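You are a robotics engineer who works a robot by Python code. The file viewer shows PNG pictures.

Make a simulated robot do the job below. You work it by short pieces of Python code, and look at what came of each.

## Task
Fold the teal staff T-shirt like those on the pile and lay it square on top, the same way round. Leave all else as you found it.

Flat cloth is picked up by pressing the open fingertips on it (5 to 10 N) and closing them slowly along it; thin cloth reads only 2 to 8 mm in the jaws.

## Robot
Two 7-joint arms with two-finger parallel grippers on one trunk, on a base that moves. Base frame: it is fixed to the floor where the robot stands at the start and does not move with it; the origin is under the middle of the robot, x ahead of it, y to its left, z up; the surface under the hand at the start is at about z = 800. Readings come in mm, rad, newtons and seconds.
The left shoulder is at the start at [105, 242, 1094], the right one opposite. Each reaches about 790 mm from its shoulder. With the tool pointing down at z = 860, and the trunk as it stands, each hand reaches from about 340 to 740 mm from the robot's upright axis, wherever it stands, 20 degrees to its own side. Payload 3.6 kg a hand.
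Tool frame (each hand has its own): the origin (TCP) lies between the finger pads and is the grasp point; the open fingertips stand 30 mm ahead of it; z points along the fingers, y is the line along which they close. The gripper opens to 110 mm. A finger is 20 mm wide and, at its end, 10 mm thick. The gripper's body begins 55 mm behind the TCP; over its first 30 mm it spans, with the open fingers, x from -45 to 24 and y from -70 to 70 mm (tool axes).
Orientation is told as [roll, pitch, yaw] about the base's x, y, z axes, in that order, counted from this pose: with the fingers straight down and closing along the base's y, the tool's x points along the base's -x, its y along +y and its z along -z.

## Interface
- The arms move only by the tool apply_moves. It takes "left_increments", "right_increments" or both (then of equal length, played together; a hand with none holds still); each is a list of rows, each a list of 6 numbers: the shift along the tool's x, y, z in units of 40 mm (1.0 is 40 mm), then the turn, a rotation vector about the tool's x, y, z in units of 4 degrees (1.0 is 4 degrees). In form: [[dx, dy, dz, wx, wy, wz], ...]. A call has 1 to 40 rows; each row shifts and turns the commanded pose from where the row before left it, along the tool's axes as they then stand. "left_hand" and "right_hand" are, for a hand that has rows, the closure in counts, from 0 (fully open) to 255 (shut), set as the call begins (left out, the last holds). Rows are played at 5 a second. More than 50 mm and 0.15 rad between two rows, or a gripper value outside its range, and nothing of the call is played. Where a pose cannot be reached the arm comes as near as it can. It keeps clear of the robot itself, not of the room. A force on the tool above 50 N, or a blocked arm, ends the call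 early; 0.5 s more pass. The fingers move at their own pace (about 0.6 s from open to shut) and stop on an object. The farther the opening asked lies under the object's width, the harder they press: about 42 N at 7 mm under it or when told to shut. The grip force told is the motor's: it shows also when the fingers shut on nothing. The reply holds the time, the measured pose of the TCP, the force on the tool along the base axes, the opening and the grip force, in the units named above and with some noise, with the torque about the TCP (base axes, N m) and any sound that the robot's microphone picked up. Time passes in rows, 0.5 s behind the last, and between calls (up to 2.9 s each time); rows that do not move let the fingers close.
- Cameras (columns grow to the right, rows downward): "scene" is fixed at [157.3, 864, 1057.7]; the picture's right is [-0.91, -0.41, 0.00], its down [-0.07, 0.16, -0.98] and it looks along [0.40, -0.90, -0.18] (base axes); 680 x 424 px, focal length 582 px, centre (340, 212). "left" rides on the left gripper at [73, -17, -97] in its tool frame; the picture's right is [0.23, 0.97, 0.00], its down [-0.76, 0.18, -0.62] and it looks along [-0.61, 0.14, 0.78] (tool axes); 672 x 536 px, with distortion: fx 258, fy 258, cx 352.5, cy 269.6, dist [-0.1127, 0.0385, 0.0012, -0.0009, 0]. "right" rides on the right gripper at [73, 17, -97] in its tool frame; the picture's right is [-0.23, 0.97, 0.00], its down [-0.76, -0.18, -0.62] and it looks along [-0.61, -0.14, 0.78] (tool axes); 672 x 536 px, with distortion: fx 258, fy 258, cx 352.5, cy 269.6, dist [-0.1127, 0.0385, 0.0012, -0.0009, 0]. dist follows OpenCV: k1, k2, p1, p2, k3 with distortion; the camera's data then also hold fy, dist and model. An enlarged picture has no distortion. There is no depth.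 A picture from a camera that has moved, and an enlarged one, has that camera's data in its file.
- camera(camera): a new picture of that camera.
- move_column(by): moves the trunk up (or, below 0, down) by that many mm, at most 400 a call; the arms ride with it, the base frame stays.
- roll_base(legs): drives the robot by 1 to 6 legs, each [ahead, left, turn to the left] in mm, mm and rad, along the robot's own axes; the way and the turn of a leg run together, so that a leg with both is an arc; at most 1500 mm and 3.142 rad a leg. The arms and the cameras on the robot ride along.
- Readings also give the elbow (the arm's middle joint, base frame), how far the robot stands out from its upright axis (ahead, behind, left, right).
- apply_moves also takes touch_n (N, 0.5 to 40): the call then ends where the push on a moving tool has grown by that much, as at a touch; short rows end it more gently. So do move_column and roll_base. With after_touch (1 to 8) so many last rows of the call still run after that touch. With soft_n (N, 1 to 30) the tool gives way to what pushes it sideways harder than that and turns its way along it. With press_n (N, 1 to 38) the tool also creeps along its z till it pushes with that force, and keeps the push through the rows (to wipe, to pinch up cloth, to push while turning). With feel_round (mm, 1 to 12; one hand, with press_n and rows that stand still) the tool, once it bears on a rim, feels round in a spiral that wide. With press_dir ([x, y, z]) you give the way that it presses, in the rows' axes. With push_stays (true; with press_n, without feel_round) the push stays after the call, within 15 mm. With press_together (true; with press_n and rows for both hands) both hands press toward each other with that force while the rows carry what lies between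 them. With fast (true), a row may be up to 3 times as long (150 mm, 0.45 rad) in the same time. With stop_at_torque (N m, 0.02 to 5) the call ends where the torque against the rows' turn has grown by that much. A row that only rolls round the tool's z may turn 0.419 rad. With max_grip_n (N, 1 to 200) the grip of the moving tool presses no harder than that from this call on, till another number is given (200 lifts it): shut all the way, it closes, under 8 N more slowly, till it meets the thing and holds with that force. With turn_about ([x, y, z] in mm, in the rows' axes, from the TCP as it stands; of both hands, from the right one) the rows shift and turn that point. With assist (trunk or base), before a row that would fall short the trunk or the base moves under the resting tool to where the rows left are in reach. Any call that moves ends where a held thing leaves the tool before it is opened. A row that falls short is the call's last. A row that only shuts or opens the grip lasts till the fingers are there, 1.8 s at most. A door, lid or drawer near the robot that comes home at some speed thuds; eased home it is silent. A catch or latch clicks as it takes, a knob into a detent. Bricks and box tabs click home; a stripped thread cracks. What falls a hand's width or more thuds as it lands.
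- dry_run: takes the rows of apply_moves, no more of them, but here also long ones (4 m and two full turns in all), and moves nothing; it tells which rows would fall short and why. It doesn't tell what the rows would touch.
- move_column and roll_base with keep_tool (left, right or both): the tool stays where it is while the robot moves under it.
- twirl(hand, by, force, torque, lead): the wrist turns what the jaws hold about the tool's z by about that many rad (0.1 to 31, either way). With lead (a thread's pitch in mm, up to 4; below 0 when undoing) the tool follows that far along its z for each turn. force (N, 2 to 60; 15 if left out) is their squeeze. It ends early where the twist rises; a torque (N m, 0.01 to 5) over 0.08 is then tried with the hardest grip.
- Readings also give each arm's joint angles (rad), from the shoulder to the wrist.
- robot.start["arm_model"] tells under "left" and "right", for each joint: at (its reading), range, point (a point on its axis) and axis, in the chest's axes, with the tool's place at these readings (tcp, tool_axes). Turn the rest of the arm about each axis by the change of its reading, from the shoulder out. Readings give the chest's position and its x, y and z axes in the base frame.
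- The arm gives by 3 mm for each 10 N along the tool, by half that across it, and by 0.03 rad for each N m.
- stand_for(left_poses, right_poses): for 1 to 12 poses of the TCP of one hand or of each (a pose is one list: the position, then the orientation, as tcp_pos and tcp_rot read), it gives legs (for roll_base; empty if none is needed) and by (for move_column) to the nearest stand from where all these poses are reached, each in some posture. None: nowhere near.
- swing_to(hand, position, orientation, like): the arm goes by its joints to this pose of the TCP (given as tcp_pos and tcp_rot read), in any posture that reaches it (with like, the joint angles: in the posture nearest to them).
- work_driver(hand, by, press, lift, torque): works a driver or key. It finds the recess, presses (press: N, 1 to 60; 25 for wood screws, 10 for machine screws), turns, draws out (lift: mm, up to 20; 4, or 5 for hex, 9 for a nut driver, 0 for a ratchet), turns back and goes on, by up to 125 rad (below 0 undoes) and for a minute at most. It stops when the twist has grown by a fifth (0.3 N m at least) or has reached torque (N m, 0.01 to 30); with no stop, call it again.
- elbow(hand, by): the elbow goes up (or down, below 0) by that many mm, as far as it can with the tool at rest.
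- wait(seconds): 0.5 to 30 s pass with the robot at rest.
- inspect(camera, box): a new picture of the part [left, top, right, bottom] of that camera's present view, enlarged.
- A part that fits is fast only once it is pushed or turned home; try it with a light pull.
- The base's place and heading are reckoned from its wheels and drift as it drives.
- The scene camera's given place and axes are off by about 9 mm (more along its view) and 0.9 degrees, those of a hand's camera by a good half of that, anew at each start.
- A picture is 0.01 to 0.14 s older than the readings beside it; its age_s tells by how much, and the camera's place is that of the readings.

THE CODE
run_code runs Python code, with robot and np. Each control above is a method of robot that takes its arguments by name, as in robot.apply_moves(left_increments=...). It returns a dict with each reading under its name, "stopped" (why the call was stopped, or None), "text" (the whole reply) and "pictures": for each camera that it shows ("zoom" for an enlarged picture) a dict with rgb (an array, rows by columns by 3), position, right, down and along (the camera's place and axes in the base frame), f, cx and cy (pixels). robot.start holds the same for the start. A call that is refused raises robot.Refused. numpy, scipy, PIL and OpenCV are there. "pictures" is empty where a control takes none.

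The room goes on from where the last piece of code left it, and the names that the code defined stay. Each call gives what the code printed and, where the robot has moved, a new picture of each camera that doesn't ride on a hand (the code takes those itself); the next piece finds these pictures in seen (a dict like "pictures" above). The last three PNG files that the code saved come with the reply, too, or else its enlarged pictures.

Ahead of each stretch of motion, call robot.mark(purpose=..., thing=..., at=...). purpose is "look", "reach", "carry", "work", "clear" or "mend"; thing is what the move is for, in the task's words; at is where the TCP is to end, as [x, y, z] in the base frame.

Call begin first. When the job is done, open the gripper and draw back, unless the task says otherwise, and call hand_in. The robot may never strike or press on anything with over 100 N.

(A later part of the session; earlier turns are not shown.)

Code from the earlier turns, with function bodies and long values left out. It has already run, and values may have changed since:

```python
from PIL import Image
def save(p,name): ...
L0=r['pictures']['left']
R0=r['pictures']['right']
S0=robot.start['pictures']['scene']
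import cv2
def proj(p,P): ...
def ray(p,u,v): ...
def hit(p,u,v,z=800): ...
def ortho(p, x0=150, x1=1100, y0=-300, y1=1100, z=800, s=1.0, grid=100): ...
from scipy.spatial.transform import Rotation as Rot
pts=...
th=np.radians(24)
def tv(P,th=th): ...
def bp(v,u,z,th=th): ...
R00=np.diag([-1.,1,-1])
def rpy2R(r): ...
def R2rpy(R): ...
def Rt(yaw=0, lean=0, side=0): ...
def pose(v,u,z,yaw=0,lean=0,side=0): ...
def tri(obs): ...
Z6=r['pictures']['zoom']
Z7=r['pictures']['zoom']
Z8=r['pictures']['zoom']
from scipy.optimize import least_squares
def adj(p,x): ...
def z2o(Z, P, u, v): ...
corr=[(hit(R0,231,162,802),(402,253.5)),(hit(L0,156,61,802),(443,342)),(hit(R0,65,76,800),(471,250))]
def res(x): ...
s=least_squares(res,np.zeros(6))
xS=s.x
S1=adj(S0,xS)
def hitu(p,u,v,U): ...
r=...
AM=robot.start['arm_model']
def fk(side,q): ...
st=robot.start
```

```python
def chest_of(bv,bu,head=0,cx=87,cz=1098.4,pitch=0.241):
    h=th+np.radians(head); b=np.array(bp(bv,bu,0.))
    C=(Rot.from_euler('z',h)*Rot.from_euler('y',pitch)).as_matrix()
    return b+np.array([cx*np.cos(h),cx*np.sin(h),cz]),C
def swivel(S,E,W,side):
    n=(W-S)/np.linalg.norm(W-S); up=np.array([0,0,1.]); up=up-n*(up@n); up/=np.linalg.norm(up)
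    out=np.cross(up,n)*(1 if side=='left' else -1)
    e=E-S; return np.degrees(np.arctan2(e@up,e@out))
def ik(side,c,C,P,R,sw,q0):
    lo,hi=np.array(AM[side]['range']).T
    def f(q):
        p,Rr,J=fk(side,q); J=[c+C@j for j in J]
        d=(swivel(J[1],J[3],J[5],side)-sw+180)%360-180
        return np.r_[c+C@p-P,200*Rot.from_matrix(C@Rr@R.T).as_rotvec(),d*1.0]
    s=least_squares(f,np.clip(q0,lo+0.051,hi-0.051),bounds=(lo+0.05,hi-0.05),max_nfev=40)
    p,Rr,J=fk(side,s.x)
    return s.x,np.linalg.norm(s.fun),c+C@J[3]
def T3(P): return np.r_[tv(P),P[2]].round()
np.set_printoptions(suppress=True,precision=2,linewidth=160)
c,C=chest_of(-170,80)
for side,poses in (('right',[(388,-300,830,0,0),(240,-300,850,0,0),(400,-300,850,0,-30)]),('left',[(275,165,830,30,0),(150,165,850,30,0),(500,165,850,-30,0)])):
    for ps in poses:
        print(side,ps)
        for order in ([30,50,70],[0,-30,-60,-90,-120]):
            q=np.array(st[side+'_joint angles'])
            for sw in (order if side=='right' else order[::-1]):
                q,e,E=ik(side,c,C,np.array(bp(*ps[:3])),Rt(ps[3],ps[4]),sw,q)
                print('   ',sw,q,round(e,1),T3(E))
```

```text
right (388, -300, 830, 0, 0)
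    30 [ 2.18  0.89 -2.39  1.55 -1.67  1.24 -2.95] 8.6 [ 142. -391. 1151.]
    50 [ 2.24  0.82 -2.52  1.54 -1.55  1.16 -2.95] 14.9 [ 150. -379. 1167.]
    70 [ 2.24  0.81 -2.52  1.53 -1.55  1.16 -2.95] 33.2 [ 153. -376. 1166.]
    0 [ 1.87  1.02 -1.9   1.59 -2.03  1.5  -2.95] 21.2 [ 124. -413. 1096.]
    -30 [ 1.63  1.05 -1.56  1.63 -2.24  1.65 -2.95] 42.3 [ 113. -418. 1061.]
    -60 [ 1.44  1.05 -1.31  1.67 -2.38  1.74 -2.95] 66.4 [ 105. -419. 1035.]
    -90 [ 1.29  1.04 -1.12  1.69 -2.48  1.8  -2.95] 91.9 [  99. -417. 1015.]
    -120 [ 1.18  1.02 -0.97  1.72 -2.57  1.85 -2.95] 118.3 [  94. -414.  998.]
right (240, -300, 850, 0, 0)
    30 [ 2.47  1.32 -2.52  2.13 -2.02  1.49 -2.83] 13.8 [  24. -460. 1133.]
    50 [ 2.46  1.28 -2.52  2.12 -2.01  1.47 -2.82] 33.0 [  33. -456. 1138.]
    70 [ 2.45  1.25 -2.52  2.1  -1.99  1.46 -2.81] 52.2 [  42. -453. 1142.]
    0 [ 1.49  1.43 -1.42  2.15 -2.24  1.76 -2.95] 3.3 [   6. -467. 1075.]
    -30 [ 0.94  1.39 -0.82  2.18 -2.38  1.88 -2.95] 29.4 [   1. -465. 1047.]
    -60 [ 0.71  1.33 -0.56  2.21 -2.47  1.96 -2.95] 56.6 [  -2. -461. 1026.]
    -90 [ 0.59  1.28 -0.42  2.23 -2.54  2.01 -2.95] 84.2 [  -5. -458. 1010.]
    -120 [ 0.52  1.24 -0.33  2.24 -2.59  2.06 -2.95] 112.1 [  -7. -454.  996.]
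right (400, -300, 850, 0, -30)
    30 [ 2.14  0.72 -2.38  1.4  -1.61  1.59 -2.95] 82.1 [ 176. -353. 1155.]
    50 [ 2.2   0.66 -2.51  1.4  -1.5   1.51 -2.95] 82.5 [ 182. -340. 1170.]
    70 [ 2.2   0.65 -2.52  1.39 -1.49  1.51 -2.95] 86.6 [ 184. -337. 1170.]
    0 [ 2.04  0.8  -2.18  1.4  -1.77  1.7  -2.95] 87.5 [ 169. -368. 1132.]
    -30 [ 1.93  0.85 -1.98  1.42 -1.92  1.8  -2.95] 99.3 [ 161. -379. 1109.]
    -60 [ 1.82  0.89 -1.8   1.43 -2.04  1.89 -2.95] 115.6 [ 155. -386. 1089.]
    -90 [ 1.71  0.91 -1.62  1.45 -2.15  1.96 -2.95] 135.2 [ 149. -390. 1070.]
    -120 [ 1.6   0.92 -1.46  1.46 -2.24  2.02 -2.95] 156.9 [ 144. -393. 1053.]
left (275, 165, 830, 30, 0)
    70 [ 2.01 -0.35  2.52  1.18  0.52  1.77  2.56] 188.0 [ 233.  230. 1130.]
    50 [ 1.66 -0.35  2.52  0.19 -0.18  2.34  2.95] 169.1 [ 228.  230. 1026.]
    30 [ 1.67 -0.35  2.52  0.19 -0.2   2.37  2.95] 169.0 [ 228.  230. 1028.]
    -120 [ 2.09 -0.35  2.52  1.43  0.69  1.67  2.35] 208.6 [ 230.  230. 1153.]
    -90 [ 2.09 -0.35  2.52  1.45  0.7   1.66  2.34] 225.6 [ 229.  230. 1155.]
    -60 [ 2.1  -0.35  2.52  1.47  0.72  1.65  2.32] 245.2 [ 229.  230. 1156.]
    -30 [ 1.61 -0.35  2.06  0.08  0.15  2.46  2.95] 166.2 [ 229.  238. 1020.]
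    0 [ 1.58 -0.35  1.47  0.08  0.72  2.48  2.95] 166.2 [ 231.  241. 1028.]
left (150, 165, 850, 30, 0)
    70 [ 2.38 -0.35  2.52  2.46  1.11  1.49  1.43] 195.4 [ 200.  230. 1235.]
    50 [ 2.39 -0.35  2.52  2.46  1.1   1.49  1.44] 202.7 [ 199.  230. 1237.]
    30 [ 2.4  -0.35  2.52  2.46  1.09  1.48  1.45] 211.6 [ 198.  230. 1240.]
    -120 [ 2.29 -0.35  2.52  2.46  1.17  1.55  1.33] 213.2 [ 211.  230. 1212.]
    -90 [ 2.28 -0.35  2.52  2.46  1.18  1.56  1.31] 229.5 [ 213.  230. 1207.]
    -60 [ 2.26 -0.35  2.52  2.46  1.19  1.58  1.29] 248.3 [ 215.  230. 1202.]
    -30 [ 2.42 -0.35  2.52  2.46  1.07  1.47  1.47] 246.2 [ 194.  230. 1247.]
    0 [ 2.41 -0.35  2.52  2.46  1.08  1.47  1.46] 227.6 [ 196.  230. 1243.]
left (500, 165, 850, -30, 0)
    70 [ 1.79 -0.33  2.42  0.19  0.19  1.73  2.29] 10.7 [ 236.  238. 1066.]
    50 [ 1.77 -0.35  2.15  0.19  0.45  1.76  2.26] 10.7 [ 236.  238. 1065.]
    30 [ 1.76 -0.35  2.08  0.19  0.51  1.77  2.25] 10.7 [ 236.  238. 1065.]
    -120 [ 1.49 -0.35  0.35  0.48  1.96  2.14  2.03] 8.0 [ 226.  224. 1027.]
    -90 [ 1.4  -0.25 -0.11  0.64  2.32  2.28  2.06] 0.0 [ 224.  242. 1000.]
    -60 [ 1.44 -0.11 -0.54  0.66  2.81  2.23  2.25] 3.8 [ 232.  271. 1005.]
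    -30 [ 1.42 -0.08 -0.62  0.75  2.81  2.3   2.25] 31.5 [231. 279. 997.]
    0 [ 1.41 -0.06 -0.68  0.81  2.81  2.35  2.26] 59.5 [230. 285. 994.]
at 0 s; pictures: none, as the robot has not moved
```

```python
def rot(a,t):
    K=np.array([[0,-a[2],a[1]],[a[2],0,-a[0]],[-a[1],a[0],0]]); return np.eye(3)+np.sin(t)*K+(1-np.cos(t))*K@K
def cr(a,b): return np.array([a[1]*b[2]-a[2]*b[1],a[2]*b[0]-a[0]*b[2],a[0]*b[1]-a[1]*b[0]])
def sp1(a,p,q):
    p=p-a*(a@p); q=q-a*(a@q); return np.arctan2(a@cr(p,q),p@q)
def sph(a1,a2,a3,R):
    p=a3; q=R@a3; d=a1@a2
    al=(d*(a2@p)-a1@q)/(d*d-1); be=(d*(a1@q)-a2@p)/(d*d-1); n=cr(a1,a2)
    g2=(1-al*al-be*be-2*al*be*d)/(n@n)
    if g2<0: return []
    out=[]
    for g in (np.sqrt(g2),-np.sqrt(g2)):
        z=al*a1+be*a2+g*n
        t2=sp1(a2,p,z); t1=sp1(a1,z,q)
        R3=(rot(a1,t1)@rot(a2,t2)).T@R
        x=cr(a3,a2); out.append((t1,t2,sp1(a3,x,R3@x)))
    return out
ARM={}
for s_ in ('left','right'):
    m=AM[s_]; A=np.array(m['axis']); A/=np.linalg.norm(A,axis=1)[:,None]; Pn=np.array(m['point'])
    Rt0=Rot.from_matrix(np.array(m['tool_axes']).T).as_matrix()
    d4=np.linspace(m['range'][3][0],m['range'][3][1]+0.3,600)-m['at'][3]
    Ws=np.array([Pn[3]+rot(A[3],t)@(Pn[5]-Pn[3]) for t in d4]); D=np.linalg.norm(Ws-Pn[1],axis=1); i0=D.argmax()
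    ARM[s_]=dict(A=A,P=Pn,at=np.array(m['at']),rg=np.array(m['range']),Rt0=Rt0,wt=Rt0.T@(Pn[5]-np.array(m['tcp'])),d4=d4[i0:][::-1],D=D[i0:][::-1])
    print(s_,D.max(),D.min(),d4[i0]+m['at'][3],ARM[s_]['wt'])
def allik(side,c,C,P,R,sws=range(-180,180,10)):
    a=ARM[side]; A=a['A']; Pn=a['P']; Pc=C.T@(np.asarray(P)-c); Rc=C.T@R
    W=Pc+Rc@a['wt']; S=Pn[1]; d=np.linalg.norm(W-S)
    if d>a['D'][-1] or d<a['D'][0]: return [],d
    t4=np.interp(d,a['D'],a['d4']); R4=rot(A[3],t4); W0=Pn[3]+R4@(Pn[5]-Pn[3])
    n0=(W0-S)/np.linalg.norm(W0-S); e0=Pn[3]-S; e0=e0-n0*(e0@n0); e0/=np.linalg.norm(e0); F0=np.c_[n0,e0,cr(n0,e0)]
    n=(W-S)/d; up=C.T@np.array([0,0,1.]); up=up-n*(up@n); up/=np.linalg.norm(up); out=cr(up,n)*(1 if side=='left' else -1)
    sol=[]
    for sw in sws:
        e=out*np.cos(np.radians(sw))+up*np.sin(np.radians(sw)); Rs=np.c_[n,e,cr(n,e)]@F0.T
        for t123 in sph(A[0],A[1],A[2],Rs):
            for t567 in sph(A[4],A[5],A[6],(Rs@R4).T@Rc@a['Rt0'].T):
                q=a['at']+np.r_[t123,t4,t567]; q=(q+np.pi)%(2*np.pi)-np.pi
                mg=min((q-a['rg'][:,0]).min(),(a['rg'][:,1]-q).min())
                if mg>0: sol.append((sw,q,mg,c+C@(S+Rs@(Pn[3]-S))))
    return sol,d
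def show(side,c,C,ps,sws=range(-180,180,15)):
    sol,d=allik(side,c,C,bp(*ps[:3]),Rt(*ps[3:]),sws); print(side,ps,'d',round(d))
    for sw,q,mg,E in sorted(sol,key=lambda s:(s[1][5]>0,s[0])): print('   ',sw,q,round(mg,2),T3(E))
c,C=chest_of(-150,0)
show('right',c,C,(388,-300,830,0,0)); show('right',c,C,(388,-300,830,180,0))
show('left',c,C,(275,165,830,30,0)); show('left',c,C,(275,165,830,210,0))
```

```text
left 602.8485229824505 157.4217003770714 0.19261323873121872 [  -0.05    0.01 -189.98]
right 602.9412837810547 157.364462006805 0.19261323873121872 [   0.01    0.08 -189.98]
right (388, -300, 830, 0, 0) d 442
    -45 [ 0.95  0.62 -0.49  1.69  2.05 -2.72  1.69] 0.14 [ 145. -413.  912.]
    -30 [ 1.09  0.78 -0.76  1.69  1.97 -2.35  1.51] 0.51 [ 147. -446.  953.]
    -15 [ 1.32  0.89 -1.11  1.69  1.96 -2.04  1.4 ] 0.82 [ 153. -468. 1002.]
    0 [ 1.61  0.94 -1.53  1.69  1.99 -1.76  1.3 ] 0.82 [ 161. -476. 1054.]
    15 [ 1.92  0.9  -1.96  1.69  2.04 -1.5   1.2 ] 0.61 [ 170. -470. 1106.]
    30 [ 2.16  0.8  -2.32  1.69  2.13 -1.25  1.09] 0.24 [ 181. -451. 1155.]
    30 [-0.98  2.34  0.82  1.69  2.13 -1.25  1.09] 0.17 [ 181. -451. 1155.]
    45 [-0.82  2.49  0.53  1.69  2.26 -1.02  0.94] 0.08 [ 192. -420. 1197.]
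    -45 [ 0.95  0.62 -0.49  1.69  2.86  2.72  2.49] 0.0 [ 145. -413.  912.]
    0 [ 1.61  0.94 -1.53  1.69 -2.25  1.76 -2.93] 0.07 [ 161. -476. 1054.]
    15 [ 1.92  0.9  -1.96  1.69 -1.97  1.5  -2.81] 0.19 [ 170. -470. 1106.]
    30 [ 2.16  0.8  -2.32  1.69 -1.71  1.25 -2.75] 0.24 [ 181. -451. 1155.]
    30 [-0.98  2.34  0.82  1.69 -1.71  1.25 -2.75] 0.17 [ 181. -451. 1155.]
    45 [-0.82  2.49  0.53  1.69 -1.42  1.02 -2.75] 0.08 [ 192. -420. 1197.]
right (388, -300, 830, 180, 0) d 442
    -45 [ 0.95  0.62 -0.49  1.69  2.05 -2.72 -1.46] 0.14 [ 144. -413.  912.]
    -30 [ 1.09  0.78 -0.76  1.69  1.97 -2.35 -1.63] 0.51 [ 147. -446.  953.]
    -15 [ 1.32  0.89 -1.11  1.69  1.96 -2.04 -1.74] 0.82 [ 153. -468. 1002.]
    0 [ 1.61  0.94 -1.53  1.69  1.99 -1.76 -1.84] 0.82 [ 160. -476. 1054.]
    15 [ 1.92  0.9  -1.96  1.69  2.04 -1.5  -1.94] 0.61 [ 170. -470. 1106.]
    30 [ 2.16  0.8  -2.32  1.69  2.13 -1.25 -2.05] 0.24 [ 181. -451. 1155.]
    30 [-0.98  2.34  0.82  1.69  2.13 -1.25 -2.05] 0.17 [ 181. -451. 1155.]
    45 [-0.82  2.49  0.53  1.69  2.26 -1.02 -2.21] 0.08 [ 192. -420. 1197.]
    -45 [ 0.95  0.62 -0.49  1.69  2.86  2.72 -0.65] 0.0 [ 144. -413.  912.]
    -15 [ 1.32  0.89 -1.11  1.69 -2.55  2.04  0.03] 0.31 [ 153. -468. 1002.]
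    0 [ 1.61  0.94 -1.53  1.69 -2.25  1.76  0.21] 0.61 [ 160. -476. 1054.]
    15 [ 1.92  0.9  -1.96  1.69 -1.97  1.5   0.33] 0.61 [ 170. -470. 1106.]
    30 [ 2.16  0.8  -2.32  1.69 -1.71  1.25  0.4 ] 0.24 [ 181. -451. 1155.]
    30 [-0.98  2.34  0.82  1.69 -1.71  1.25  0.4 ] 0.17 [ 181. -451. 1155.]
    45 [-0.82  2.49  0.53  1.69 -1.42  1.02  0.39] 0.08 [ 192. -420. 1197.]
left (275, 165, 830, 30, 0) d 337
    -30 [ 1.07  0.66 -0.98  2.15  2.11 -2.5   2.74] 0.26 [159. 415. 931.]
    -15 [ 1.34  0.76 -1.29  2.15  1.98 -2.11  2.57] 0.36 [178. 436. 989.]
    0 [ 1.65  0.78 -1.64  2.15  1.92 -1.78  2.46] 0.36 [ 194.  441. 1052.]
    15 [ 1.94  0.73 -1.99  2.15  1.9  -1.48  2.37] 0.36 [ 206.  429. 1115.]
    30 [ 2.18  0.61 -2.27  2.15  1.9  -1.18  2.28] 0.29 [ 213.  402. 1174.]
    30 [-0.96  2.53  0.87  2.15  1.9  -1.18  2.28] 0.03 [ 213.  402. 1174.]
    45 [ 2.36  0.45 -2.5   2.15  1.93 -0.9   2.17] 0.06 [ 214.  361. 1224.]
    -15 [ 1.34  0.76 -1.29  2.15 -2.61  2.11 -2.02] 0.25 [178. 436. 989.]
    0 [ 1.65  0.78 -1.64  2.15 -2.33  1.78 -1.79] 0.36 [ 194.  441. 1052.]
    15 [ 1.94  0.73 -1.99  2.15 -2.1   1.48 -1.62] 0.36 [ 206.  429. 1115.]
    30 [ 2.18  0.61 -2.27  2.15 -1.89  1.18 -1.51] 0.29 [ 213.  402. 1174.]
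    30 [-0.96  2.53  0.87  2.15 -1.89  1.18 -1.51] 0.03 [ 213.  402. 1174.]
    45 [ 2.36  0.45 -2.5   2.15 -1.68  0.9  -1.44] 0.06 [ 214.  361. 1224.]
left (275, 165, 830, 210, 0) d 337
    -30 [ 1.07  0.66 -0.98  2.15  2.11 -2.5  -0.4 ] 0.36 [159. 415. 931.]
    -15 [ 1.34  0.76 -1.29  2.15  1.98 -2.11 -0.57] 0.36 [178. 436. 989.]
    0 [ 1.65  0.78 -1.64  2.15  1.92 -1.78 -0.68] 0.36 [ 194.  441. 1052.]
    15 [ 1.94  0.73 -1.99  2.15  1.9  -1.48 -0.77] 0.36 [ 206.  429. 1115.]
    30 [ 2.18  0.61 -2.27  2.15  1.9  -1.18 -0.86] 0.29 [ 213.  402. 1174.]
    30 [-0.96  2.53  0.87  2.15  1.9  -1.18 -0.86] 0.03 [ 213.  402. 1174.]
    45 [ 2.36  0.45 -2.5   2.15  1.93 -0.9  -0.97] 0.06 [ 214.  361. 1224.]
    -15 [ 1.34  0.76 -1.29  2.15 -2.61  2.11  1.12] 0.25 [178. 436. 989.]
    0 [ 1.65  0.78 -1.64  2.15 -2.33  1.78  1.35] 0.36 [ 194.  441. 1052.]
    15 [ 1.94  0.73 -1.99  2.15 -2.1   1.48  1.52] 0.36 [ 206.  429. 1115.]
    30 [ 2.18  0.61 -2.27  2.15 -1.89  1.18  1.63] 0.29 [ 213.  402. 1174.]
    30 [-0.96  2.53  0.87  2.15 -1.89  1.18  1.63] 0.03 [ 213.  402. 1174.]
    45 [ 2.36  0.45 -2.5   2.15 -1.68  0.9   1.7 ] 0.06 [ 214.  361. 1224.]
at 0 s; pictures: none, as the robot has not moved
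```

```python
def tip2tcp(v,u,z,yaw,lean,side=0):
    R=Rt(yaw,lean,side); return np.array(bp(v,u,z))-30*R[:,2],R
def ev(side,base,ps,sws=(-15,0,15,30),**kw):
    c,C=chest_of(*base,**kw); P,R=tip2tcp(*ps)
    sol,d=allik(side,c,C,P,R,sws); sol=[s for s in sol if s[1][5]>0 and s[1][0]>0]
    if not sol: return d,-1,None,None
    us=[tv(s[3])[1] for s in sol]; b=max(sol,key=lambda s:s[2])
    return d,b[2],(min(us) if side=='right' else max(us)),b[1]
def rep(base,L,Rr,**kw):
    for side,pp in (('left',L),('right',Rr)):
        for ps in pp:
            d,mg,eu,q=ev(side,base,ps,**kw); P,R=tip2tcp(*ps)
            rel=Rot.from_euler('z',-np.radians(base[2])).apply(np.r_[tv(P)-np.array(base[:2]),0])[:2]
            print(base,side,ps,'d %.0f mg %.2f'%(d,mg),'elbow u',None if eu is None else round(eu),q,'rel',rel.round())
def search(L,Rr,vs,us,hs,minr=340,n=6,**kw):
    out=[]
    for bv in vs:
        for bu in us:
            for h in hs:
                sc=1e9
                for side,pp in (('left',L),('right',Rr)):
                    for ps in pp:
                        d,mg,eu,q=ev(side,(bv,bu,h),ps,sws=(0,20),**kw)
                        P,R=tip2tcp(*ps); r_=min(np.linalg.norm(tv(P)-[bv,bu]),np.linalg.norm(tv(P-190*R[:,2])-[bv,bu])+30)
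                        sc=min(sc,595-d,(mg-0.05)*300,r_-minr+20,(eu+365) if (side=='right' and eu is not None) else 1e9)
                        if sc<-30: break
                    if sc<-30: break
                out.append((round(sc),bv,bu,h))
    out.sort(reverse=True); print(out[:n]); return out[0][1:]
print('near pinch'); 
Lp=[(275,165,800,30,0)]; Rp=[(388,-285,800,-180,0)]
b=search(Lp,Rp,range(-300,1,40),range(0,301,40),(-20,-10,0,10,20)); rep(b,Lp,Rp)
print('near release + far pinch'); 
Le=[(469,165,830,-30,-25)]; Re=[(356,-285,830,-180,-25)]
b=search(Le,Re,range(-210,31,40),range(0,301,40),(-20,-10,0,10,20)); rep(b,Le,Re)
Lf=[(765,165,800,-30,30)]; Rf=[(652,-285,800,-180,15)]
b=search(Lf,Rf,range(-50,31,40),range(0,301,40),(-20,-10,0,10,20)); rep(b,Lf,Rf)
Lg=[(381,165,835,30,40)]; Rg=[(494,-285,830,-180,40)]
b=search(Lg,Rg,range(-290,31,40),range(0,301,40),(-20,-10,0,10,20)); rep(b,Lg,Rg)
```

```text
near pinch
[(81, -140, 240, 0), (66, -180, 200, 0), (65, -100, 280, 0), (65, -180, 200, 10), (64, -100, 280, -10), (62, -100, 240, 0)]
(-140, 240, 0) left (275, 165, 800, 30, 0) d 449 mg 0.40 elbow u 454 [ 1.69 -0.   -1.69  1.66 -2.24  1.76 -1.49] rel [415. -75.]
(-140, 240, 0) right (388, -285, 800, -180, 0) d 514 mg 0.66 elbow u -282 [ 1.48  1.2  -1.35  1.3  -2.2   1.76 -0.45] rel [ 528. -525.]
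near release + far pinch
[(68, 30, 280, -20), (52, 30, 240, -20), (26, 30, 240, -10), (25, -90, 200, -10), (25, -90, 160, -10), (22, -10, 240, -20)]
(30, 280, -20) left (469, 165, 830, -30, -25) d 469 mg 0.29 elbow u 450 [ 1.89  0.34 -1.88  1.55 -1.51  1.58 -2.72] rel [464.  46.]
(30, 280, -20) right (356, -285, 830, -180, -25) d 507 mg 0.64 elbow u -273 [ 1.89  0.91 -1.92  1.34 -2.18  2.16 -0.7 ] rel [ 511. -415.]
[(47, 30, 160, -10), (37, 30, 200, -10), (23, 30, 120, -20), (23, 30, 80, -20), (19, 30, 240, -10), (17, -10, 120, -10)]
(30, 160, -10) left (765, 165, 800, -30, 30) d 535 mg 0.36 elbow u 394 [ 1.91  0.23 -2.14  1.15 -2.09  1.05 -2.64] rel [708. 130.]
(30, 160, -10) right (652, -285, 800, -180, 15) d 543 mg 0.75 elbow u -318 [ 1.64  0.7  -1.53  1.09 -2.11  1.41 -0.17] rel [ 682. -332.]
[(50, -210, 200, 10), (50, -250, 160, 0), (49, -210, 240, 0), (48, -170, 280, 0), (48, -250, 160, 10), (46, -170, 200, 10)]
(-210, 200, 10) left (381, 165, 835, 30, 40) d 493 mg 0.20 elbow u 431 [ 1.83 -0.17 -1.89  1.42 -2.66  1.45 -1.39] rel [ 557. -134.]
(-210, 200, 10) right (494, -285, 830, -180, 40) d 503 mg 0.79 elbow u -300 [ 1.07  1.34 -0.96  1.36 -2.07  0.86  0.  ] rel [ 590. -597.]
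at 0 s; pictures: none, as the robot has not moved
```

```python
c,C=chest_of(-140,240,0)
q0=np.array(st['left_joint angles'])
def jpath(side,q0,q1,c,C,n=9):
    p0=c+C@fk(side,q0)[0]; p1=c+C@fk(side,q1)[0]; dev=0; o=[]
    for t in np.linspace(0,1,n):
        p,R,J=fk(side,q0+(q1-q0)*t); p=c+C@p
        s=np.clip((p-p0)@(p1-p0)/max((p1-p0)@(p1-p0),1e-6),0,1); dev=max(dev,np.linalg.norm(p-p0-s*(p1-p0)))
        o.append((T3(p).astype(int).tolist(),T3(c+C@J[3]).astype(int).tolist()))
    return dev,o
for ps in ((380,480,1050,20,25),(420,450,1100,20,35),(450,400,1150,20,45),(275,165,900,30,0)):
    sol,d=allik('left',c,C,bp(*ps[:3]),Rt(*ps[3:]),(-120,-90,-60,-30,0,20))
    print(ps,round(d))
    for sw,q,mg,E in sol:
        if q[0]>0:
            dev,o=jpath('left',q0,q,c,C); print('  ',sw,q,round(mg,2),'dev',round(dev),o[4])
def rows_for(R0_,P0,path):
    rows=[]; R=R0_; P=np.asarray(P0,float)
    for P1,R1 in path:
        rows.append(list(np.r_[R.T@(np.asarray(P1)-P)/40,np.degrees(Rot.from_matrix(R.T@R1).as_rotvec())/4].astype(float))); R=R1; P=np.asarray(P1,float)
    return rows
from scipy.spatial.transform import Slerp
def line(P0,R0_,P1,R1,n,ease=True):
    sl=Slerp([0,1],Rot.from_matrix([R0_,R1])); ts=np.arange(1,n+1)/n
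    if ease: ts=0.5*ts+0.5*(1-np.cos(np.pi*ts))/2
    return [(np.asarray(P0)+(np.asarray(P1)-np.asarray(P0))*t,sl(min(t,1)).as_matrix()) for t in ts]
# dry run of the same relative way from the present stand
P0=np.array(st['left_tcp_pos']); R0_=rpy2R(st['left_tcp_rot'])
Rm=rpy2R([0,-0.45,0.3]); Re_=rpy2R([0,0,0.52])
path=line(P0,R0_,[520,240,1050],Rm,10)+line([520,240,1050],Rm,[415,-75,900],Re_,12)
Pr=np.array(st['right_tcp_pos']); Rr_=rpy2R(st['right_tcp_rot'])
pr=line(Pr,Rr_,[528,-300,950],rpy2R([0,0,-1.57]),12)+line([528,-300,950],rpy2R([0,0,-1.57]),[528,-525,900],rpy2R([0,0,-3.14]),10,False)
print(robot.dry_run(left_increments=rows_for(R0_,P0,path),right_increments=rows_for(Rr_,Pr,pr))['text'])
```

```text
(380, 480, 1050, 20, 25) 358
   -30 [ 1.54  0.8  -0.77  2.07  2.35 -2.65  2.46] 0.21 dev 525 ([93, 578, 1536], [265, 574, 1090])
   0 [ 2.17  0.97 -1.57  2.07  2.1  -1.87  2.04] 0.45 dev 606 ([-27, 470, 1551], [247, 589, 1182])
   0 [ 2.17  0.97 -1.57  2.07 -2.23  1.87 -2.29] 0.45 dev 393 ([3, 434, 1268], [247, 589, 1182])
   20 [ 2.64  0.89 -2.14  2.07  2.09 -1.46  1.86] 0.33 dev 651 ([-94, 380, 1528], [226, 569, 1245])
   20 [ 2.64  0.89 -2.14  2.07 -1.89  1.46 -2.12] 0.33 dev 446 ([-39, 384, 1266], [226, 569, 1245])
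(420, 450, 1100, 20, 35) 383
   -30 [ 1.67  0.68 -0.82  1.96  2.12 -2.55  2.35] 0.31 dev 530 ([92, 576, 1553], [270, 555, 1109])
   0 [ 2.2   0.85 -1.51  1.96  1.98 -1.85  2.05] 0.55 dev 603 ([-21, 480, 1564], [251, 571, 1187])
   0 [ 2.2   0.85 -1.51  1.96 -2.33  1.85 -2.26] 0.53 dev 401 ([5, 424, 1285], [251, 571, 1187])
   20 [ 2.6   0.79 -2.02  1.96  1.99 -1.46  1.91] 0.36 dev 645 ([-86, 399, 1546], [232, 556, 1242])
   20 [ 2.6   0.79 -2.02  1.96 -1.99  1.46 -2.07] 0.36 dev 452 ([-37, 379, 1284], [232, 556, 1242])
(450, 400, 1150, 20, 45) 407
   -30 [ 1.76  0.5  -0.85  1.86  1.9  -2.5   2.3 ] 0.36 dev 526 ([101, 569, 1567], [274, 528, 1123])
   0 [ 2.2   0.67 -1.43  1.86  1.84 -1.88  2.11] 0.66 dev 592 ([-8, 487, 1577], [257, 546, 1189])
   0 [ 2.2   0.67 -1.43  1.86 -2.5   1.88 -2.23] 0.37 dev 399 ([12, 413, 1301], [257, 546, 1189])
   20 [ 2.54  0.65 -1.87  1.86  1.87 -1.51  2.02] 0.42 dev 631 ([-72, 418, 1564], [240, 537, 1236])
   20 [ 2.54  0.65 -1.87  1.86 -2.15  1.51 -2.  ] 0.42 dev 447 ([-31, 374, 1301], [240, 537, 1236])
(275, 165, 900, 30, 0) 443
   0 [ 1.8   0.01 -1.58  1.69  2.18 -1.9   2.82] 0.19 dev 607 ([122, 403, 1577], [274, 441, 1129])
   0 [ 1.8   0.01 -1.58  1.69 -2.19  1.9  -1.55] 0.41 dev 386 ([34, 398, 1302], [274, 441, 1129])
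   20 [ 2.05 -0.03 -1.82  1.69  2.24 -1.54  2.63] 0.37 dev 633 ([59, 373, 1583], [267, 432, 1166])
   20 [ 2.05 -0.03 -1.82  1.69 -1.8   1.54 -1.42] 0.38 dev 427 ([-9, 383, 1320], [267, 432, 1166])
left hand would fall short: row 5, 6, 7, 8, 9, 10, 11, 12, 13, 14, 15, 16, 17, 18, 19, 20, 21, 22 (row 5: joint 1, 2 at its end (1 is at the shoulder); short by 17.0 mm and 0.035 rad; the last pose is in reach with the trunk moved by -50.0 mm; with assist the robot looks for a place from which the rows are in reach)
at 0 s; pictures: scene
```

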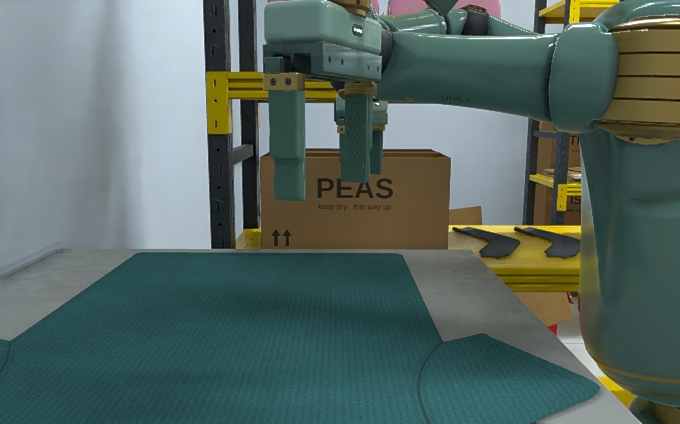

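```python
cur=dict(robot.start)
def upd(r):
    for k,v in r.items():
        if k not in ('pictures','text'): cur[k]=v
    return r
def status(r=None):
    if r is not None:
        upd(r); print('stopped:',r.get('stopped'))
        ex=[l for l in r['text'].split('\n') if not any(l.startswith(k) for k in ('left_','right_','t:','trunk travel','robot x','stands out','chest '))]
        if ex: print('|'.join(ex))
    b=cur['robot x, y, heading']; print('t',cur['t'],'base',tv(b).round(),round(np.degrees(b[2]-th),1),'chest',T3(cur['chest position']),'pitch',round(np.degrees(np.arcsin(-cur['chest axes'][0][2])),1))
    for s_ in ('left','right'):
        R=rpy2R(cur[s_+'_tcp_rot']); P=np.array(cur[s_+'_tcp_pos']); tip=P+30*R[:,2]
        print(s_,'tcp',np.r_[tv(P),P[2]].round(1),'tip',np.r_[tv(tip),tip[2]].round(1),'F',cur[s_+'_contact_force'],'gap',cur[s_+'_finger_gap'],'grip',cur[s_+'_gripper_force'],'elbow',T3(cur[s_+'_elbow']),'q',np.array(cur[s_+'_joint angles']))
def leg_to(bv,bu,head):
    x,y,h=cur['robot x, y, heading']; T=np.array(bp(bv,bu,0)[:2])-[x,y]; dh=th+np.radians(head)-h
    d=np.array([[np.cos(h),np.sin(h)],[-np.sin(h),np.cos(h)]])@T
    if abs(dh)>1e-3:
        V=np.array([[np.sin(dh),-(1-np.cos(dh))],[1-np.cos(dh),np.sin(dh)]])/dh; d=np.linalg.solve(V,d)
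    return [float(d[0]),float(d[1]),float(dh)]
robot.mark(purpose='reach',thing='teal staff T-shirt',at=bp(275,165,830))
lg=leg_to(-140,240,0); print(lg)
status(robot.roll_base(legs=[lg]))
L1=robot.camera(camera='left')['pictures']['left']; R1=robot.camera(camera='right')['pictures']['right']; save(L1,'l.png'); save(R1,'r.png')
```

```text
[-187.18170700486763, 208.18257260136625, 0.4178790204786391]
stopped: None
t 2.5 base [-144.  246.] -0.3 chest [ -55.  237. 1098.] pitch 13.8
left tcp [ 202.1  693.6 1033.3] tip [ 202.1  693.6 1003.3] F [-1.2, 0.5, -0.4] gap 109.9 grip 0.1 elbow [ 275.  433. 1119.] q [ 1.86 -0.23  1.15  2.12  0.34  2.46  0.24]
right tcp [359.8 218.4 989.6] tip [359.7 218.4 959.6] F [0.7, -0.8, 0.3] gap 109.9 grip 0.1 elbow [ 246.  -46. 1212.] q [ 2.24  0.22 -1.85  1.59 -1.66  1.68 -2.38]
at 3 s; pictures: scene, l.png, r.png
```

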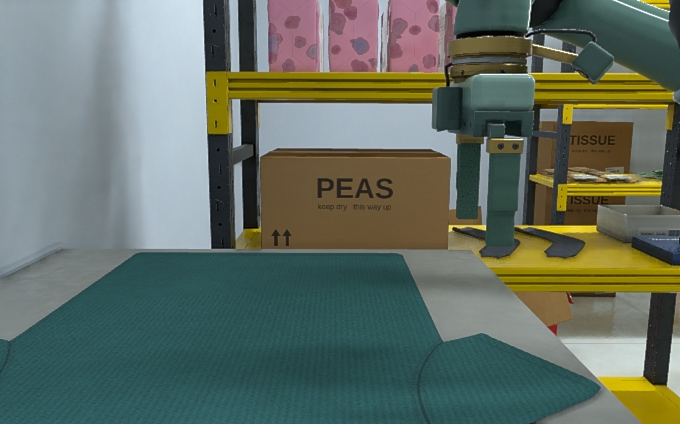

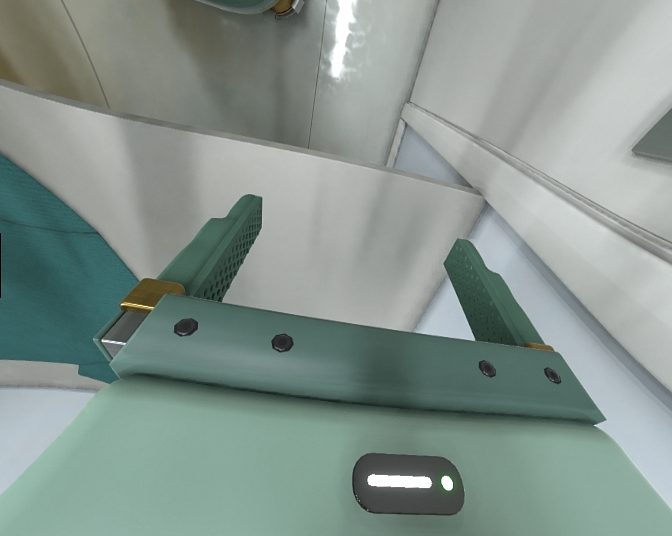

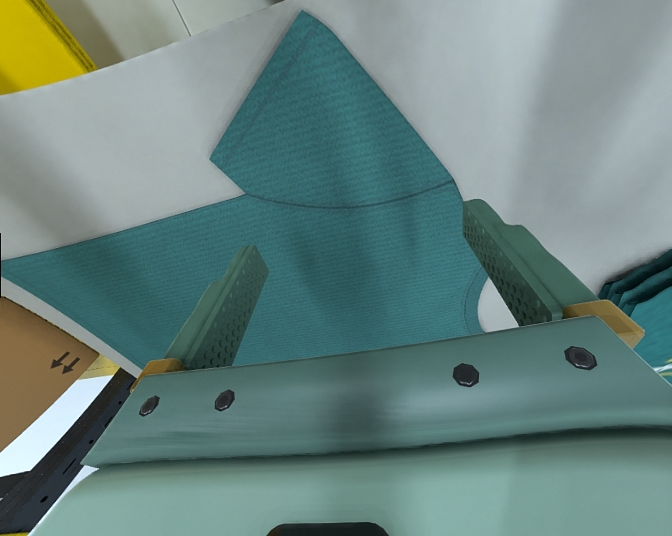

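```python
def orthoT(p,v0=150,v1=1050,u0=-450,u1=950,z=802,s=0.8,grid=100,marks=()):
    vs=np.arange(v1,v0,-1/s); us=np.arange(u1,u0,-1/s); V,U=np.meshgrid(vs,us,indexing='ij')
    X=V*np.cos(th)-U*np.sin(th); Y=V*np.sin(th)+U*np.cos(th)
    uv=np.nan_to_num(proj(p,np.stack([X,Y,np.full_like(X,z)],-1)),nan=-10).astype(np.float32)
    im=cv2.remap(p['rgb'],uv[...,0],uv[...,1],cv2.INTER_CUBIC); ov=im.copy()
    gv=range(int(np.ceil(v0/grid))*grid,int(v1)+1,grid); gu=range(int(np.ceil(u0/grid))*grid,int(u1)+1,grid)
    for x in gv: r=int(round((v1-x)*s)); cv2.line(ov,(0,r),(im.shape[1],r),(255,255,255),1)
    for y in gu: c_=int(round((u1-y)*s)); cv2.line(ov,(c_,0),(c_,im.shape[0]),(255,255,255),1)
    im=cv2.addWeighted(im,0.8,ov,0.2,0)
    for x in gv: r=int((v1-x)*s); cv2.putText(im,str(x),(2,r-2),0,0.4,(255,60,60),1)
    for y in gu: c_=int((u1-y)*s); cv2.putText(im,str(y),(c_+2,12),0,0.4,(255,60,60),1)
    for mv,mu in marks: cv2.circle(im,(int(round((u1-mu)*s)),int(round((v1-mv)*s))),3,(255,255,0),-1)
    return im
def so(name,*a,**k): Image.fromarray(orthoT(*a,**k)).save(name)
so('o1.png',R1,v1=750); so('o2.png',L1)
for nm,(u,v) in {'tip':(303,10),'tip2':(329,28),'low':(210,158),'armpit':(246,194),'shoulder':(455,180)}.items(): print(nm,tv(hit(R1,u,v,802)).round())
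print('table left end',tv(hit(L1,481,197,800)),tv(hit(L1,414,331,800)))
X,e=tri([(L0,156,61),(R1,246,194)]); print(T3(X),e)
X,e=tri([(L0,380,47),(R1,455,180)]); print(T3(X),e)
Z9=robot.inspect(camera='right',box=[572,220,672,400])['pictures']['zoom']; save(Z9,'z.png')
```

```text
tip [234. 207.]
tip2 [250. 224.]
low [321.  68.]
armpit [369.  88.]
shoulder [409. 325.]
table left end [221.58 878.47] [514.8  892.58]
[368.  92. 801.] [3.7762881949943408, 3.776288194994343]
[405. 323. 812.] [1.1156526013811792, 1.1156526013812098]
at 3 s; pictures: o1.png, o2.png, z.png
```

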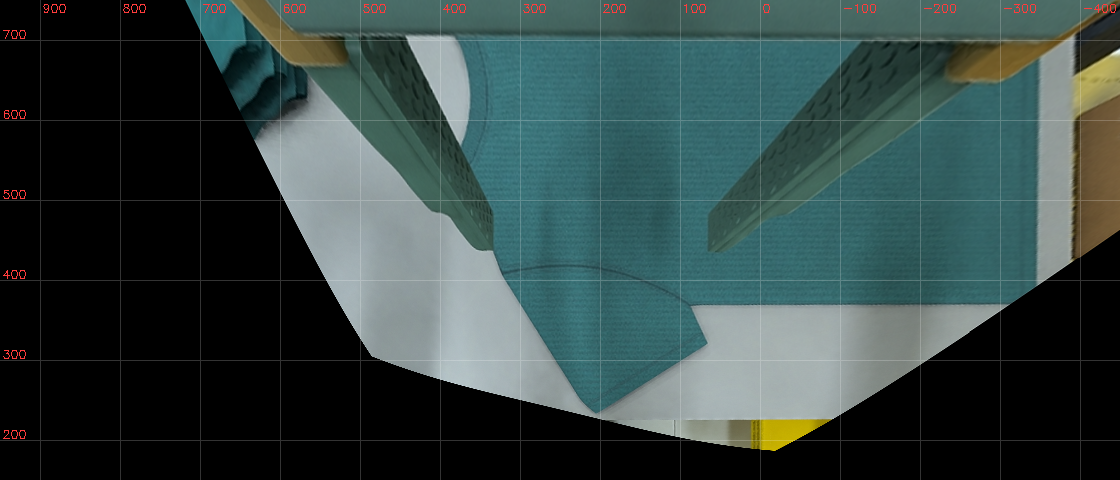

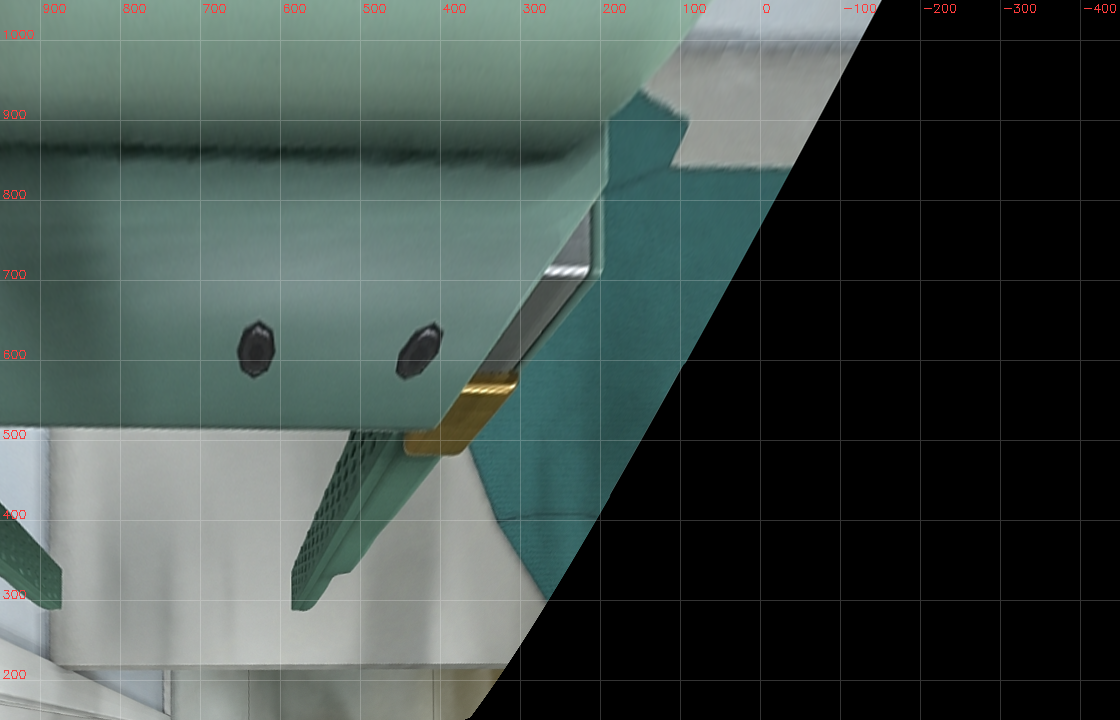

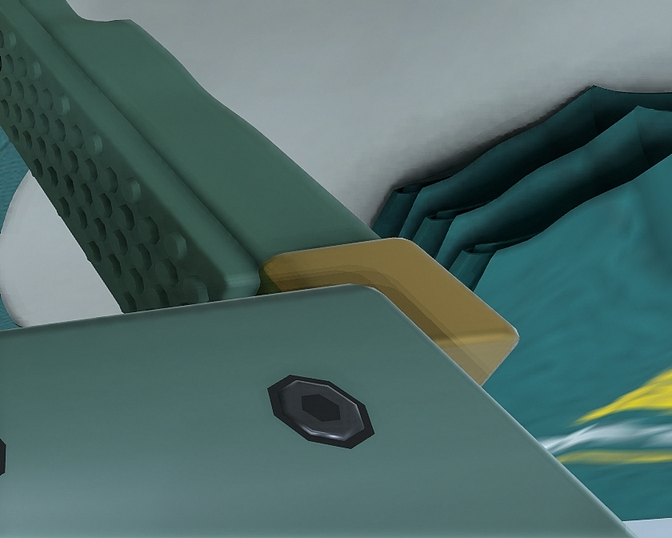

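```python
from scipy.optimize import minimize
def chest_now(): return np.array(cur['chest position']),Rot.from_matrix(np.array(cur['chest axes']).T).as_matrix()
def fk2(side,q):
    a=ARM[side]; R=np.eye(3); t=np.zeros(3); J=[]
    for i in range(7):
        p=a['P'][i]; J.append(R@p+t); Ri=rot(a['A'][i],q[i]-a['at'][i]); t=R@(p-Ri@p)+t; R=R@Ri
    return R@np.array(AM[side]['tcp'])+t,R@a['Rt0'],J
CAM={'left':(np.array([73,-17,-97.]),np.array([[0.2263,0.9741,0],[-0.7616,0.1769,-0.6234],[-0.6073,0.1411,0.7819]])),'right':(np.array([73,17,-97.]),np.array([[-0.2263,0.9741,0],[-0.7616,-0.1769,-0.6234],[-0.6073,-0.1411,0.7819]]))}
def campose(side,P,R):
    o,A=CAM[side]; return dict(position=P+R@o,right=R@A[0],down=R@A[1],along=R@A[2],f=258.,fy=258.,cx=352.5,cy=269.6,dist=L0['dist'])
c,C=chest_now(); q0=np.array(cur['left_joint angles'])
pile=np.array([bp(v,u,850) for v,u in ((560,555),(560,860),(930,555),(930,860))])
def seg(qa,qb,n=9):
    Ps=[];Rs=[];pen=0
    for t in np.linspace(0,1,n):
        p,R,J=fk2('left',qa+(qb-qa)*t); p=c+C@p; R=C@R; Ps.append(p); Rs.append(R)
        for X,rad in ((p+30*R[:,2],70),(c+C@J[3],70),(c+C@J[5],70)):
            v_,u_=tv(X); pen+=max(0,u_+rad-840)**2
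            if v_>229-rad-20: pen+=max(0,870+rad-X[2])**2
            pen+=max(0,300-np.hypot(v_+144,u_-246))**2
    Ps=np.array(Ps); d=Ps[-1]-Ps[0]; s=np.clip((Ps-Ps[0])@d/(d@d+1),0,1); dev=np.linalg.norm(Ps-Ps[0]-s[:,None]*d,axis=1).max()
    sink=min(Ps[0,2],Ps[-1,2])-Ps[:,2].min()
    L=np.linalg.norm(np.diff(Ps,axis=0),axis=1).sum()+100*sum(np.arccos(np.clip((np.trace(a.T@b)-1)/2,-1,1)) for a,b in zip(Rs,Rs[1:]))
    return L,pen+max(0,dev-160)**2+max(0,sink-25)**2,dev,Ps,Rs
def viewpen(P,R):
    cp=campose('left',P,R); d=pile-cp['position']; d/=np.linalg.norm(d,axis=1)[:,None]
    x=d@cp['right']; y=d@cp['down']; z=d@cp['along']; ax=np.degrees(np.arctan2(x,z)); ay=np.degrees(np.arctan2(y-0.14*x,z))
    return (np.maximum(0,np.abs(ax)-38)**2).sum()*5+(np.maximum(0,ay-0)**2).sum()*5+(np.maximum(0,-ay-40)**2).sum()*5+ (np.maximum(0,0.35+d[:,2])**2).sum()*3e4
lo,hi=ARM['left']['rg'].T
res_=[]
rng=np.random.default_rng(0)
sol,_=allik('left',c,C,bp(275,170,900),Rt(30,0),(0,)); sol2,_=allik('left',c,C,bp(275,170,900),Rt(210,0),(0,))
for nm,qe in [('y30',s[1]) for s in sol if s[1][0]>0]+[('y210',s[1]) for s in sol2 if s[1][0]>0]:
    def cost(q):
        L1_,p1,_,Ps,Rs=seg(q0,q,7); L2,p2,_,_,_=seg(q,qe,7)
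        return L1_+L2+0.2*(p1+p2)+viewpen(Ps[-1],Rs[-1])+30*(np.abs(q-q0).max()+np.abs(qe-q).max())
    best=None
    for k in range(3):
        x0=np.array([1.4,0.3,0,1.0,rng.uniform(-2,2),rng.uniform(-1,1),rng.uniform(-2,2)])
        s=minimize(cost,x0,bounds=list(zip(lo+0.15,hi-0.15)),method='L-BFGS-B',options=dict(maxiter=40))
        if best is None or s.fun<best.fun: best=s
    a=seg(q0,best.x); b=seg(best.x,qe); res_.append((nm,qe,best.x))
    print(nm,qe,round(best.fun),best.x,'dev',round(a[2]),round(b[2]),'pen',round(a[1]),round(b[1]),'via',T3(a[3][-1]),'view',round(viewpen(a[3][-1],a[4][-1])))
```

```text
y30 [ 1.8   0.04 -1.58  1.71  2.18 -1.9   2.82] 6262 [ 0.21  0.25  0.46  2.23  0.56 -0.75  2.74] dev 228 191 pen 16734 18238 via [394. 677. 977.] view 400
y30 [ 1.8   0.04 -1.58  1.71 -2.19  1.9  -1.55] 4122 [ 0.42  0.91  1.11  2.23 -2.71  2.36  0.06] dev 220 140 pen 5356 5787 via [ 241.  752. 1124.] view 40
y210 [ 1.8   0.04 -1.58  1.71  2.18 -1.9  -0.32] 8115 [ 0.52  0.    0.48  2.26  0.44 -1.2   2.67] dev 242 242 pen 18370 22725 via [ 417.  667. 1002.] view 32
y210 [ 1.8   0.04 -1.58  1.71 -2.19  1.9   1.59] 6077 [ 1.15 -0.25 -0.78  0.95  0.49  2.71 -0.19] dev 179 267 pen 483 18825 via [ 470.  359. 1011.] view 627
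at 3 s; pictures: none, as the robot has not moved
```

```python
cmd={}
def now(side): return np.array(cur[side+'_tcp_pos']),rpy2R(cur[side+'_tcp_rot'])
def ease(n,k=0.6):
    ts=np.arange(1,n+1)/n; return (1-k)*ts+k*(1-np.cos(np.pi*ts))/2
from scipy.interpolate import PchipInterpolator,CubicSpline
def keypath(keys,n,ts=None,k=0.6,tip=False):
    # keys: (v,u,z,yaw,lean[,side]) ; smooth path through them
    K=np.array([list(x)+[0]*(6-len(x)) for x in keys],float)
    if ts is None:
        d=np.linalg.norm(np.diff(K[:,:3],axis=0),axis=1)+3*np.linalg.norm(np.diff(K[:,3:],axis=0),axis=1)+1e-6; ts=np.r_[0,np.cumsum(d)]/d.sum()
    X=PchipInterpolator(ts,K)(ease(n,k)); out=[]
    for x in X:
        R=Rt(*x[3:]); P=np.array(bp(*x[:3]))
        out.append((P-30*R[:,2] if tip else P,R))
    return out
def keynow(side,yaw_near=0,tip=False):
    P,R=now(side)
    M=Rot.from_euler('z',-th).as_matrix()@R@R00.T
    yaw,sd,ml=Rot.from_matrix(M).as_euler('zxy',degrees=True)
    yaw=yaw_near+(yaw-yaw_near+180)%360-180
    if tip: P=P+30*R[:,2]
    return (*tv(P),P[2],yaw,-ml,sd)
def mk(side,path):
    P,R=now(side); rows=rows_for(R,P,path); a=np.array(rows)
    print(side,'max step mm %.0f deg %.1f'%(np.linalg.norm(a[:,:3],axis=1).max()*40,np.linalg.norm(a[:,3:],axis=1).max()*4)); return rows
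print(keynow('left'),keynow('right'))
n=30
rr=mk('right',keypath([keynow('right'),(388,-285,900,-180,0)],n))
for k_ in ((380,620,1080,0,40),(420,640,1080,0,40),(420,600,1060,10,45),(450,620,1100,0,45),(400,560,1040,10,45)):
    rl=mk('left',keypath([keynow('left'),k_],n))
    print(k_,robot.dry_run(left_increments=rl,right_increments=rr)['text'])
```

```text
(np.float64(202.0714069935042), np.float64(693.5726612804642), np.float64(1033.3), np.float64(-0.45143462012316604), np.float64(-0.0), np.float64(0.0)) (np.float64(359.8497601283792), np.float64(218.41925312469112), np.float64(989.6), np.float64(-0.39413568760303974), np.float64(-0.2291776955532391), np.float64(0.0015765387245505122))
right max step mm 23 deg 8.0
left max step mm 9 deg 1.8
(380, 620, 1080, 0, 40) every row is in reach
left max step mm 10 deg 1.8
(420, 640, 1080, 0, 40) every row is in reach
left max step mm 11 deg 2.1
(420, 600, 1060, 10, 45) every row is in reach
left max step mm 12 deg 2.0
(450, 620, 1100, 0, 45) every row is in reach
left max step mm 11 deg 2.1
(400, 560, 1040, 10, 45) every row is in reach
at 3 s; pictures: scene
```

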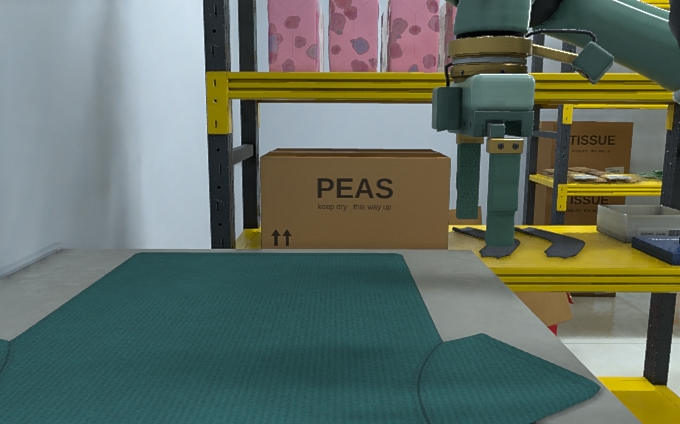

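```python
rl=mk('left',keypath([keynow('left'),(410,580,1060,12,44)],n))
print(robot.dry_run(left_increments=rl,right_increments=rr)['text'])
robot.mark(purpose='reach',thing='teal staff T-shirt',at=bp(388,-285,900))
status(robot.apply_moves(left_increments=rl,right_increments=rr,right_hand=125))
def cams():
    a=robot.camera(camera='left')['pictures']['left']; b=robot.camera(camera='right')['pictures']['right']; save(a,'l.png'); save(b,'r.png'); return a,b
L2,R2=cams()
```

```text
left max step mm 11 deg 2.0
every row is in reach
stopped: None
left joints allow a turn about the tool's z of: [4.363, -1.571]|right joints allow a turn about the tool's z of: [3.491, -2.618]
t 10.6 base [-144.  246.] -0.3 chest [ -54.  237. 1098.] pitch 13.8
left tcp [ 410.9  579.  1060. ] tip [ 431.7  579.  1038.3] F [-0.4, 0.5, 0.7] gap 109.9 grip 0.1 elbow [ 132.  368. 1335.] q [ 2.86 -0.41  2.42  2.13  1.49  0.95  1.43]
right tcp [ 387.2 -284.1  900.2] tip [ 387.3 -284.   870.2] F [0.0, 0.4, 0.2] gap 56.3 grip 0.1 elbow [  98. -283. 1128.] q [ 2.15  1.18 -2.07  1.33 -1.92  1.71 -0.43]
at 11 s; pictures: scene, l.png, r.png
```

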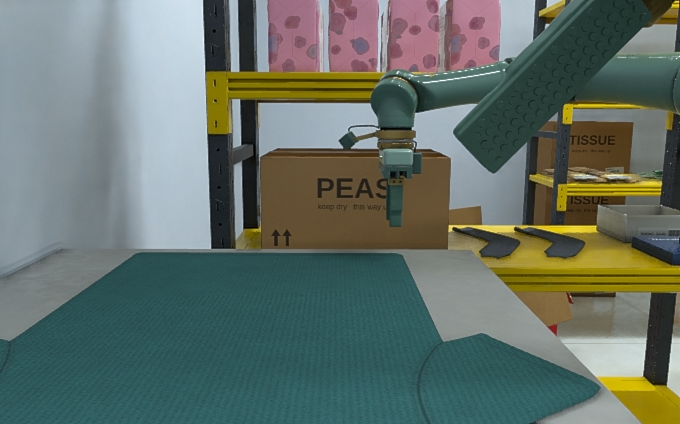

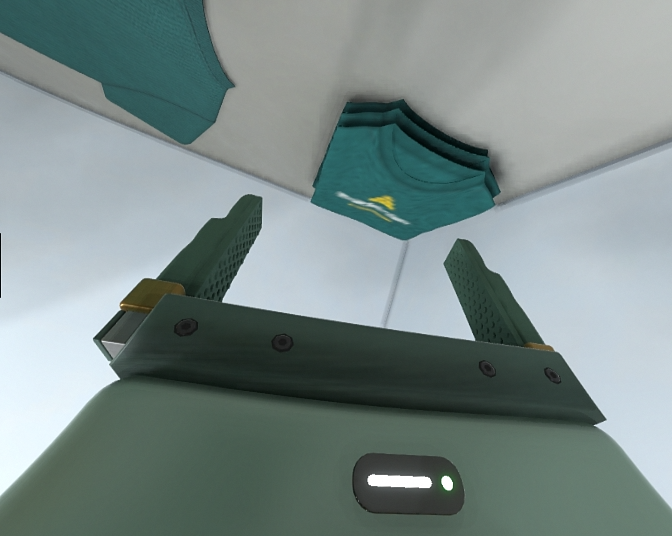

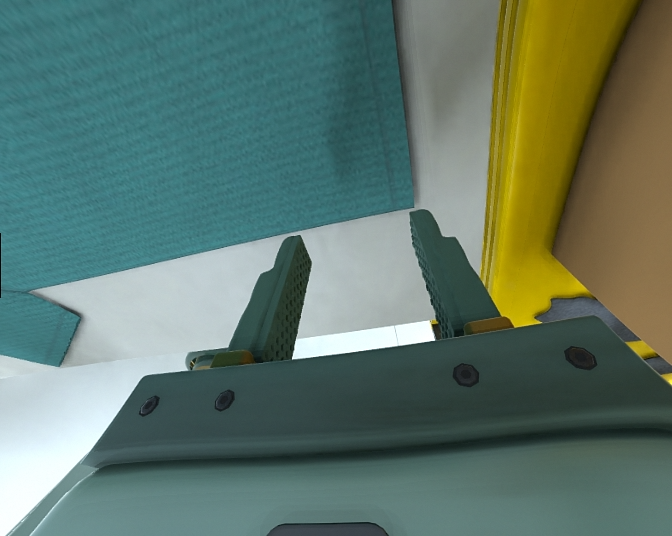

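```python
Z10=robot.inspect(camera='left',box=[295,80,515,255])['pictures']['zoom']; save(Z10,'z.png')
Z11=robot.inspect(camera='left',box=[320,85,432,175])['pictures']['zoom']; save(Z11,'z2.png')
so('o1.png',Z10,v0=500,v1=1000,u0=500,u1=920,z=850,s=1.8,grid=50)
print('hem corner',tv(hit(R2,413,208,802)),tv(hit(R2,391,1,802)),tv(hit(R2,30,291,802)))
for nm,(u,v) in {'far armpit':(102,82),'far low':(106,97),'far tip':(188,143),'far tip2':(195,142),'far shoulder':(215,121),'collar far':(235,86)}.items(): print(nm,tv(hit(L2,u,v,802)).round())
```

```text
hem corner [ 361.76 -329.54] [ 490.66 -330.31] [360.74  97.24]
far armpit [848. 111.]
far low [902.  86.]
far tip [964. 233.]
far tip2 [942. 256.]
far shoulder [810. 331.]
collar far [683. 387.]
at 11 s; pictures: z.png, z2.png, o1.png
```

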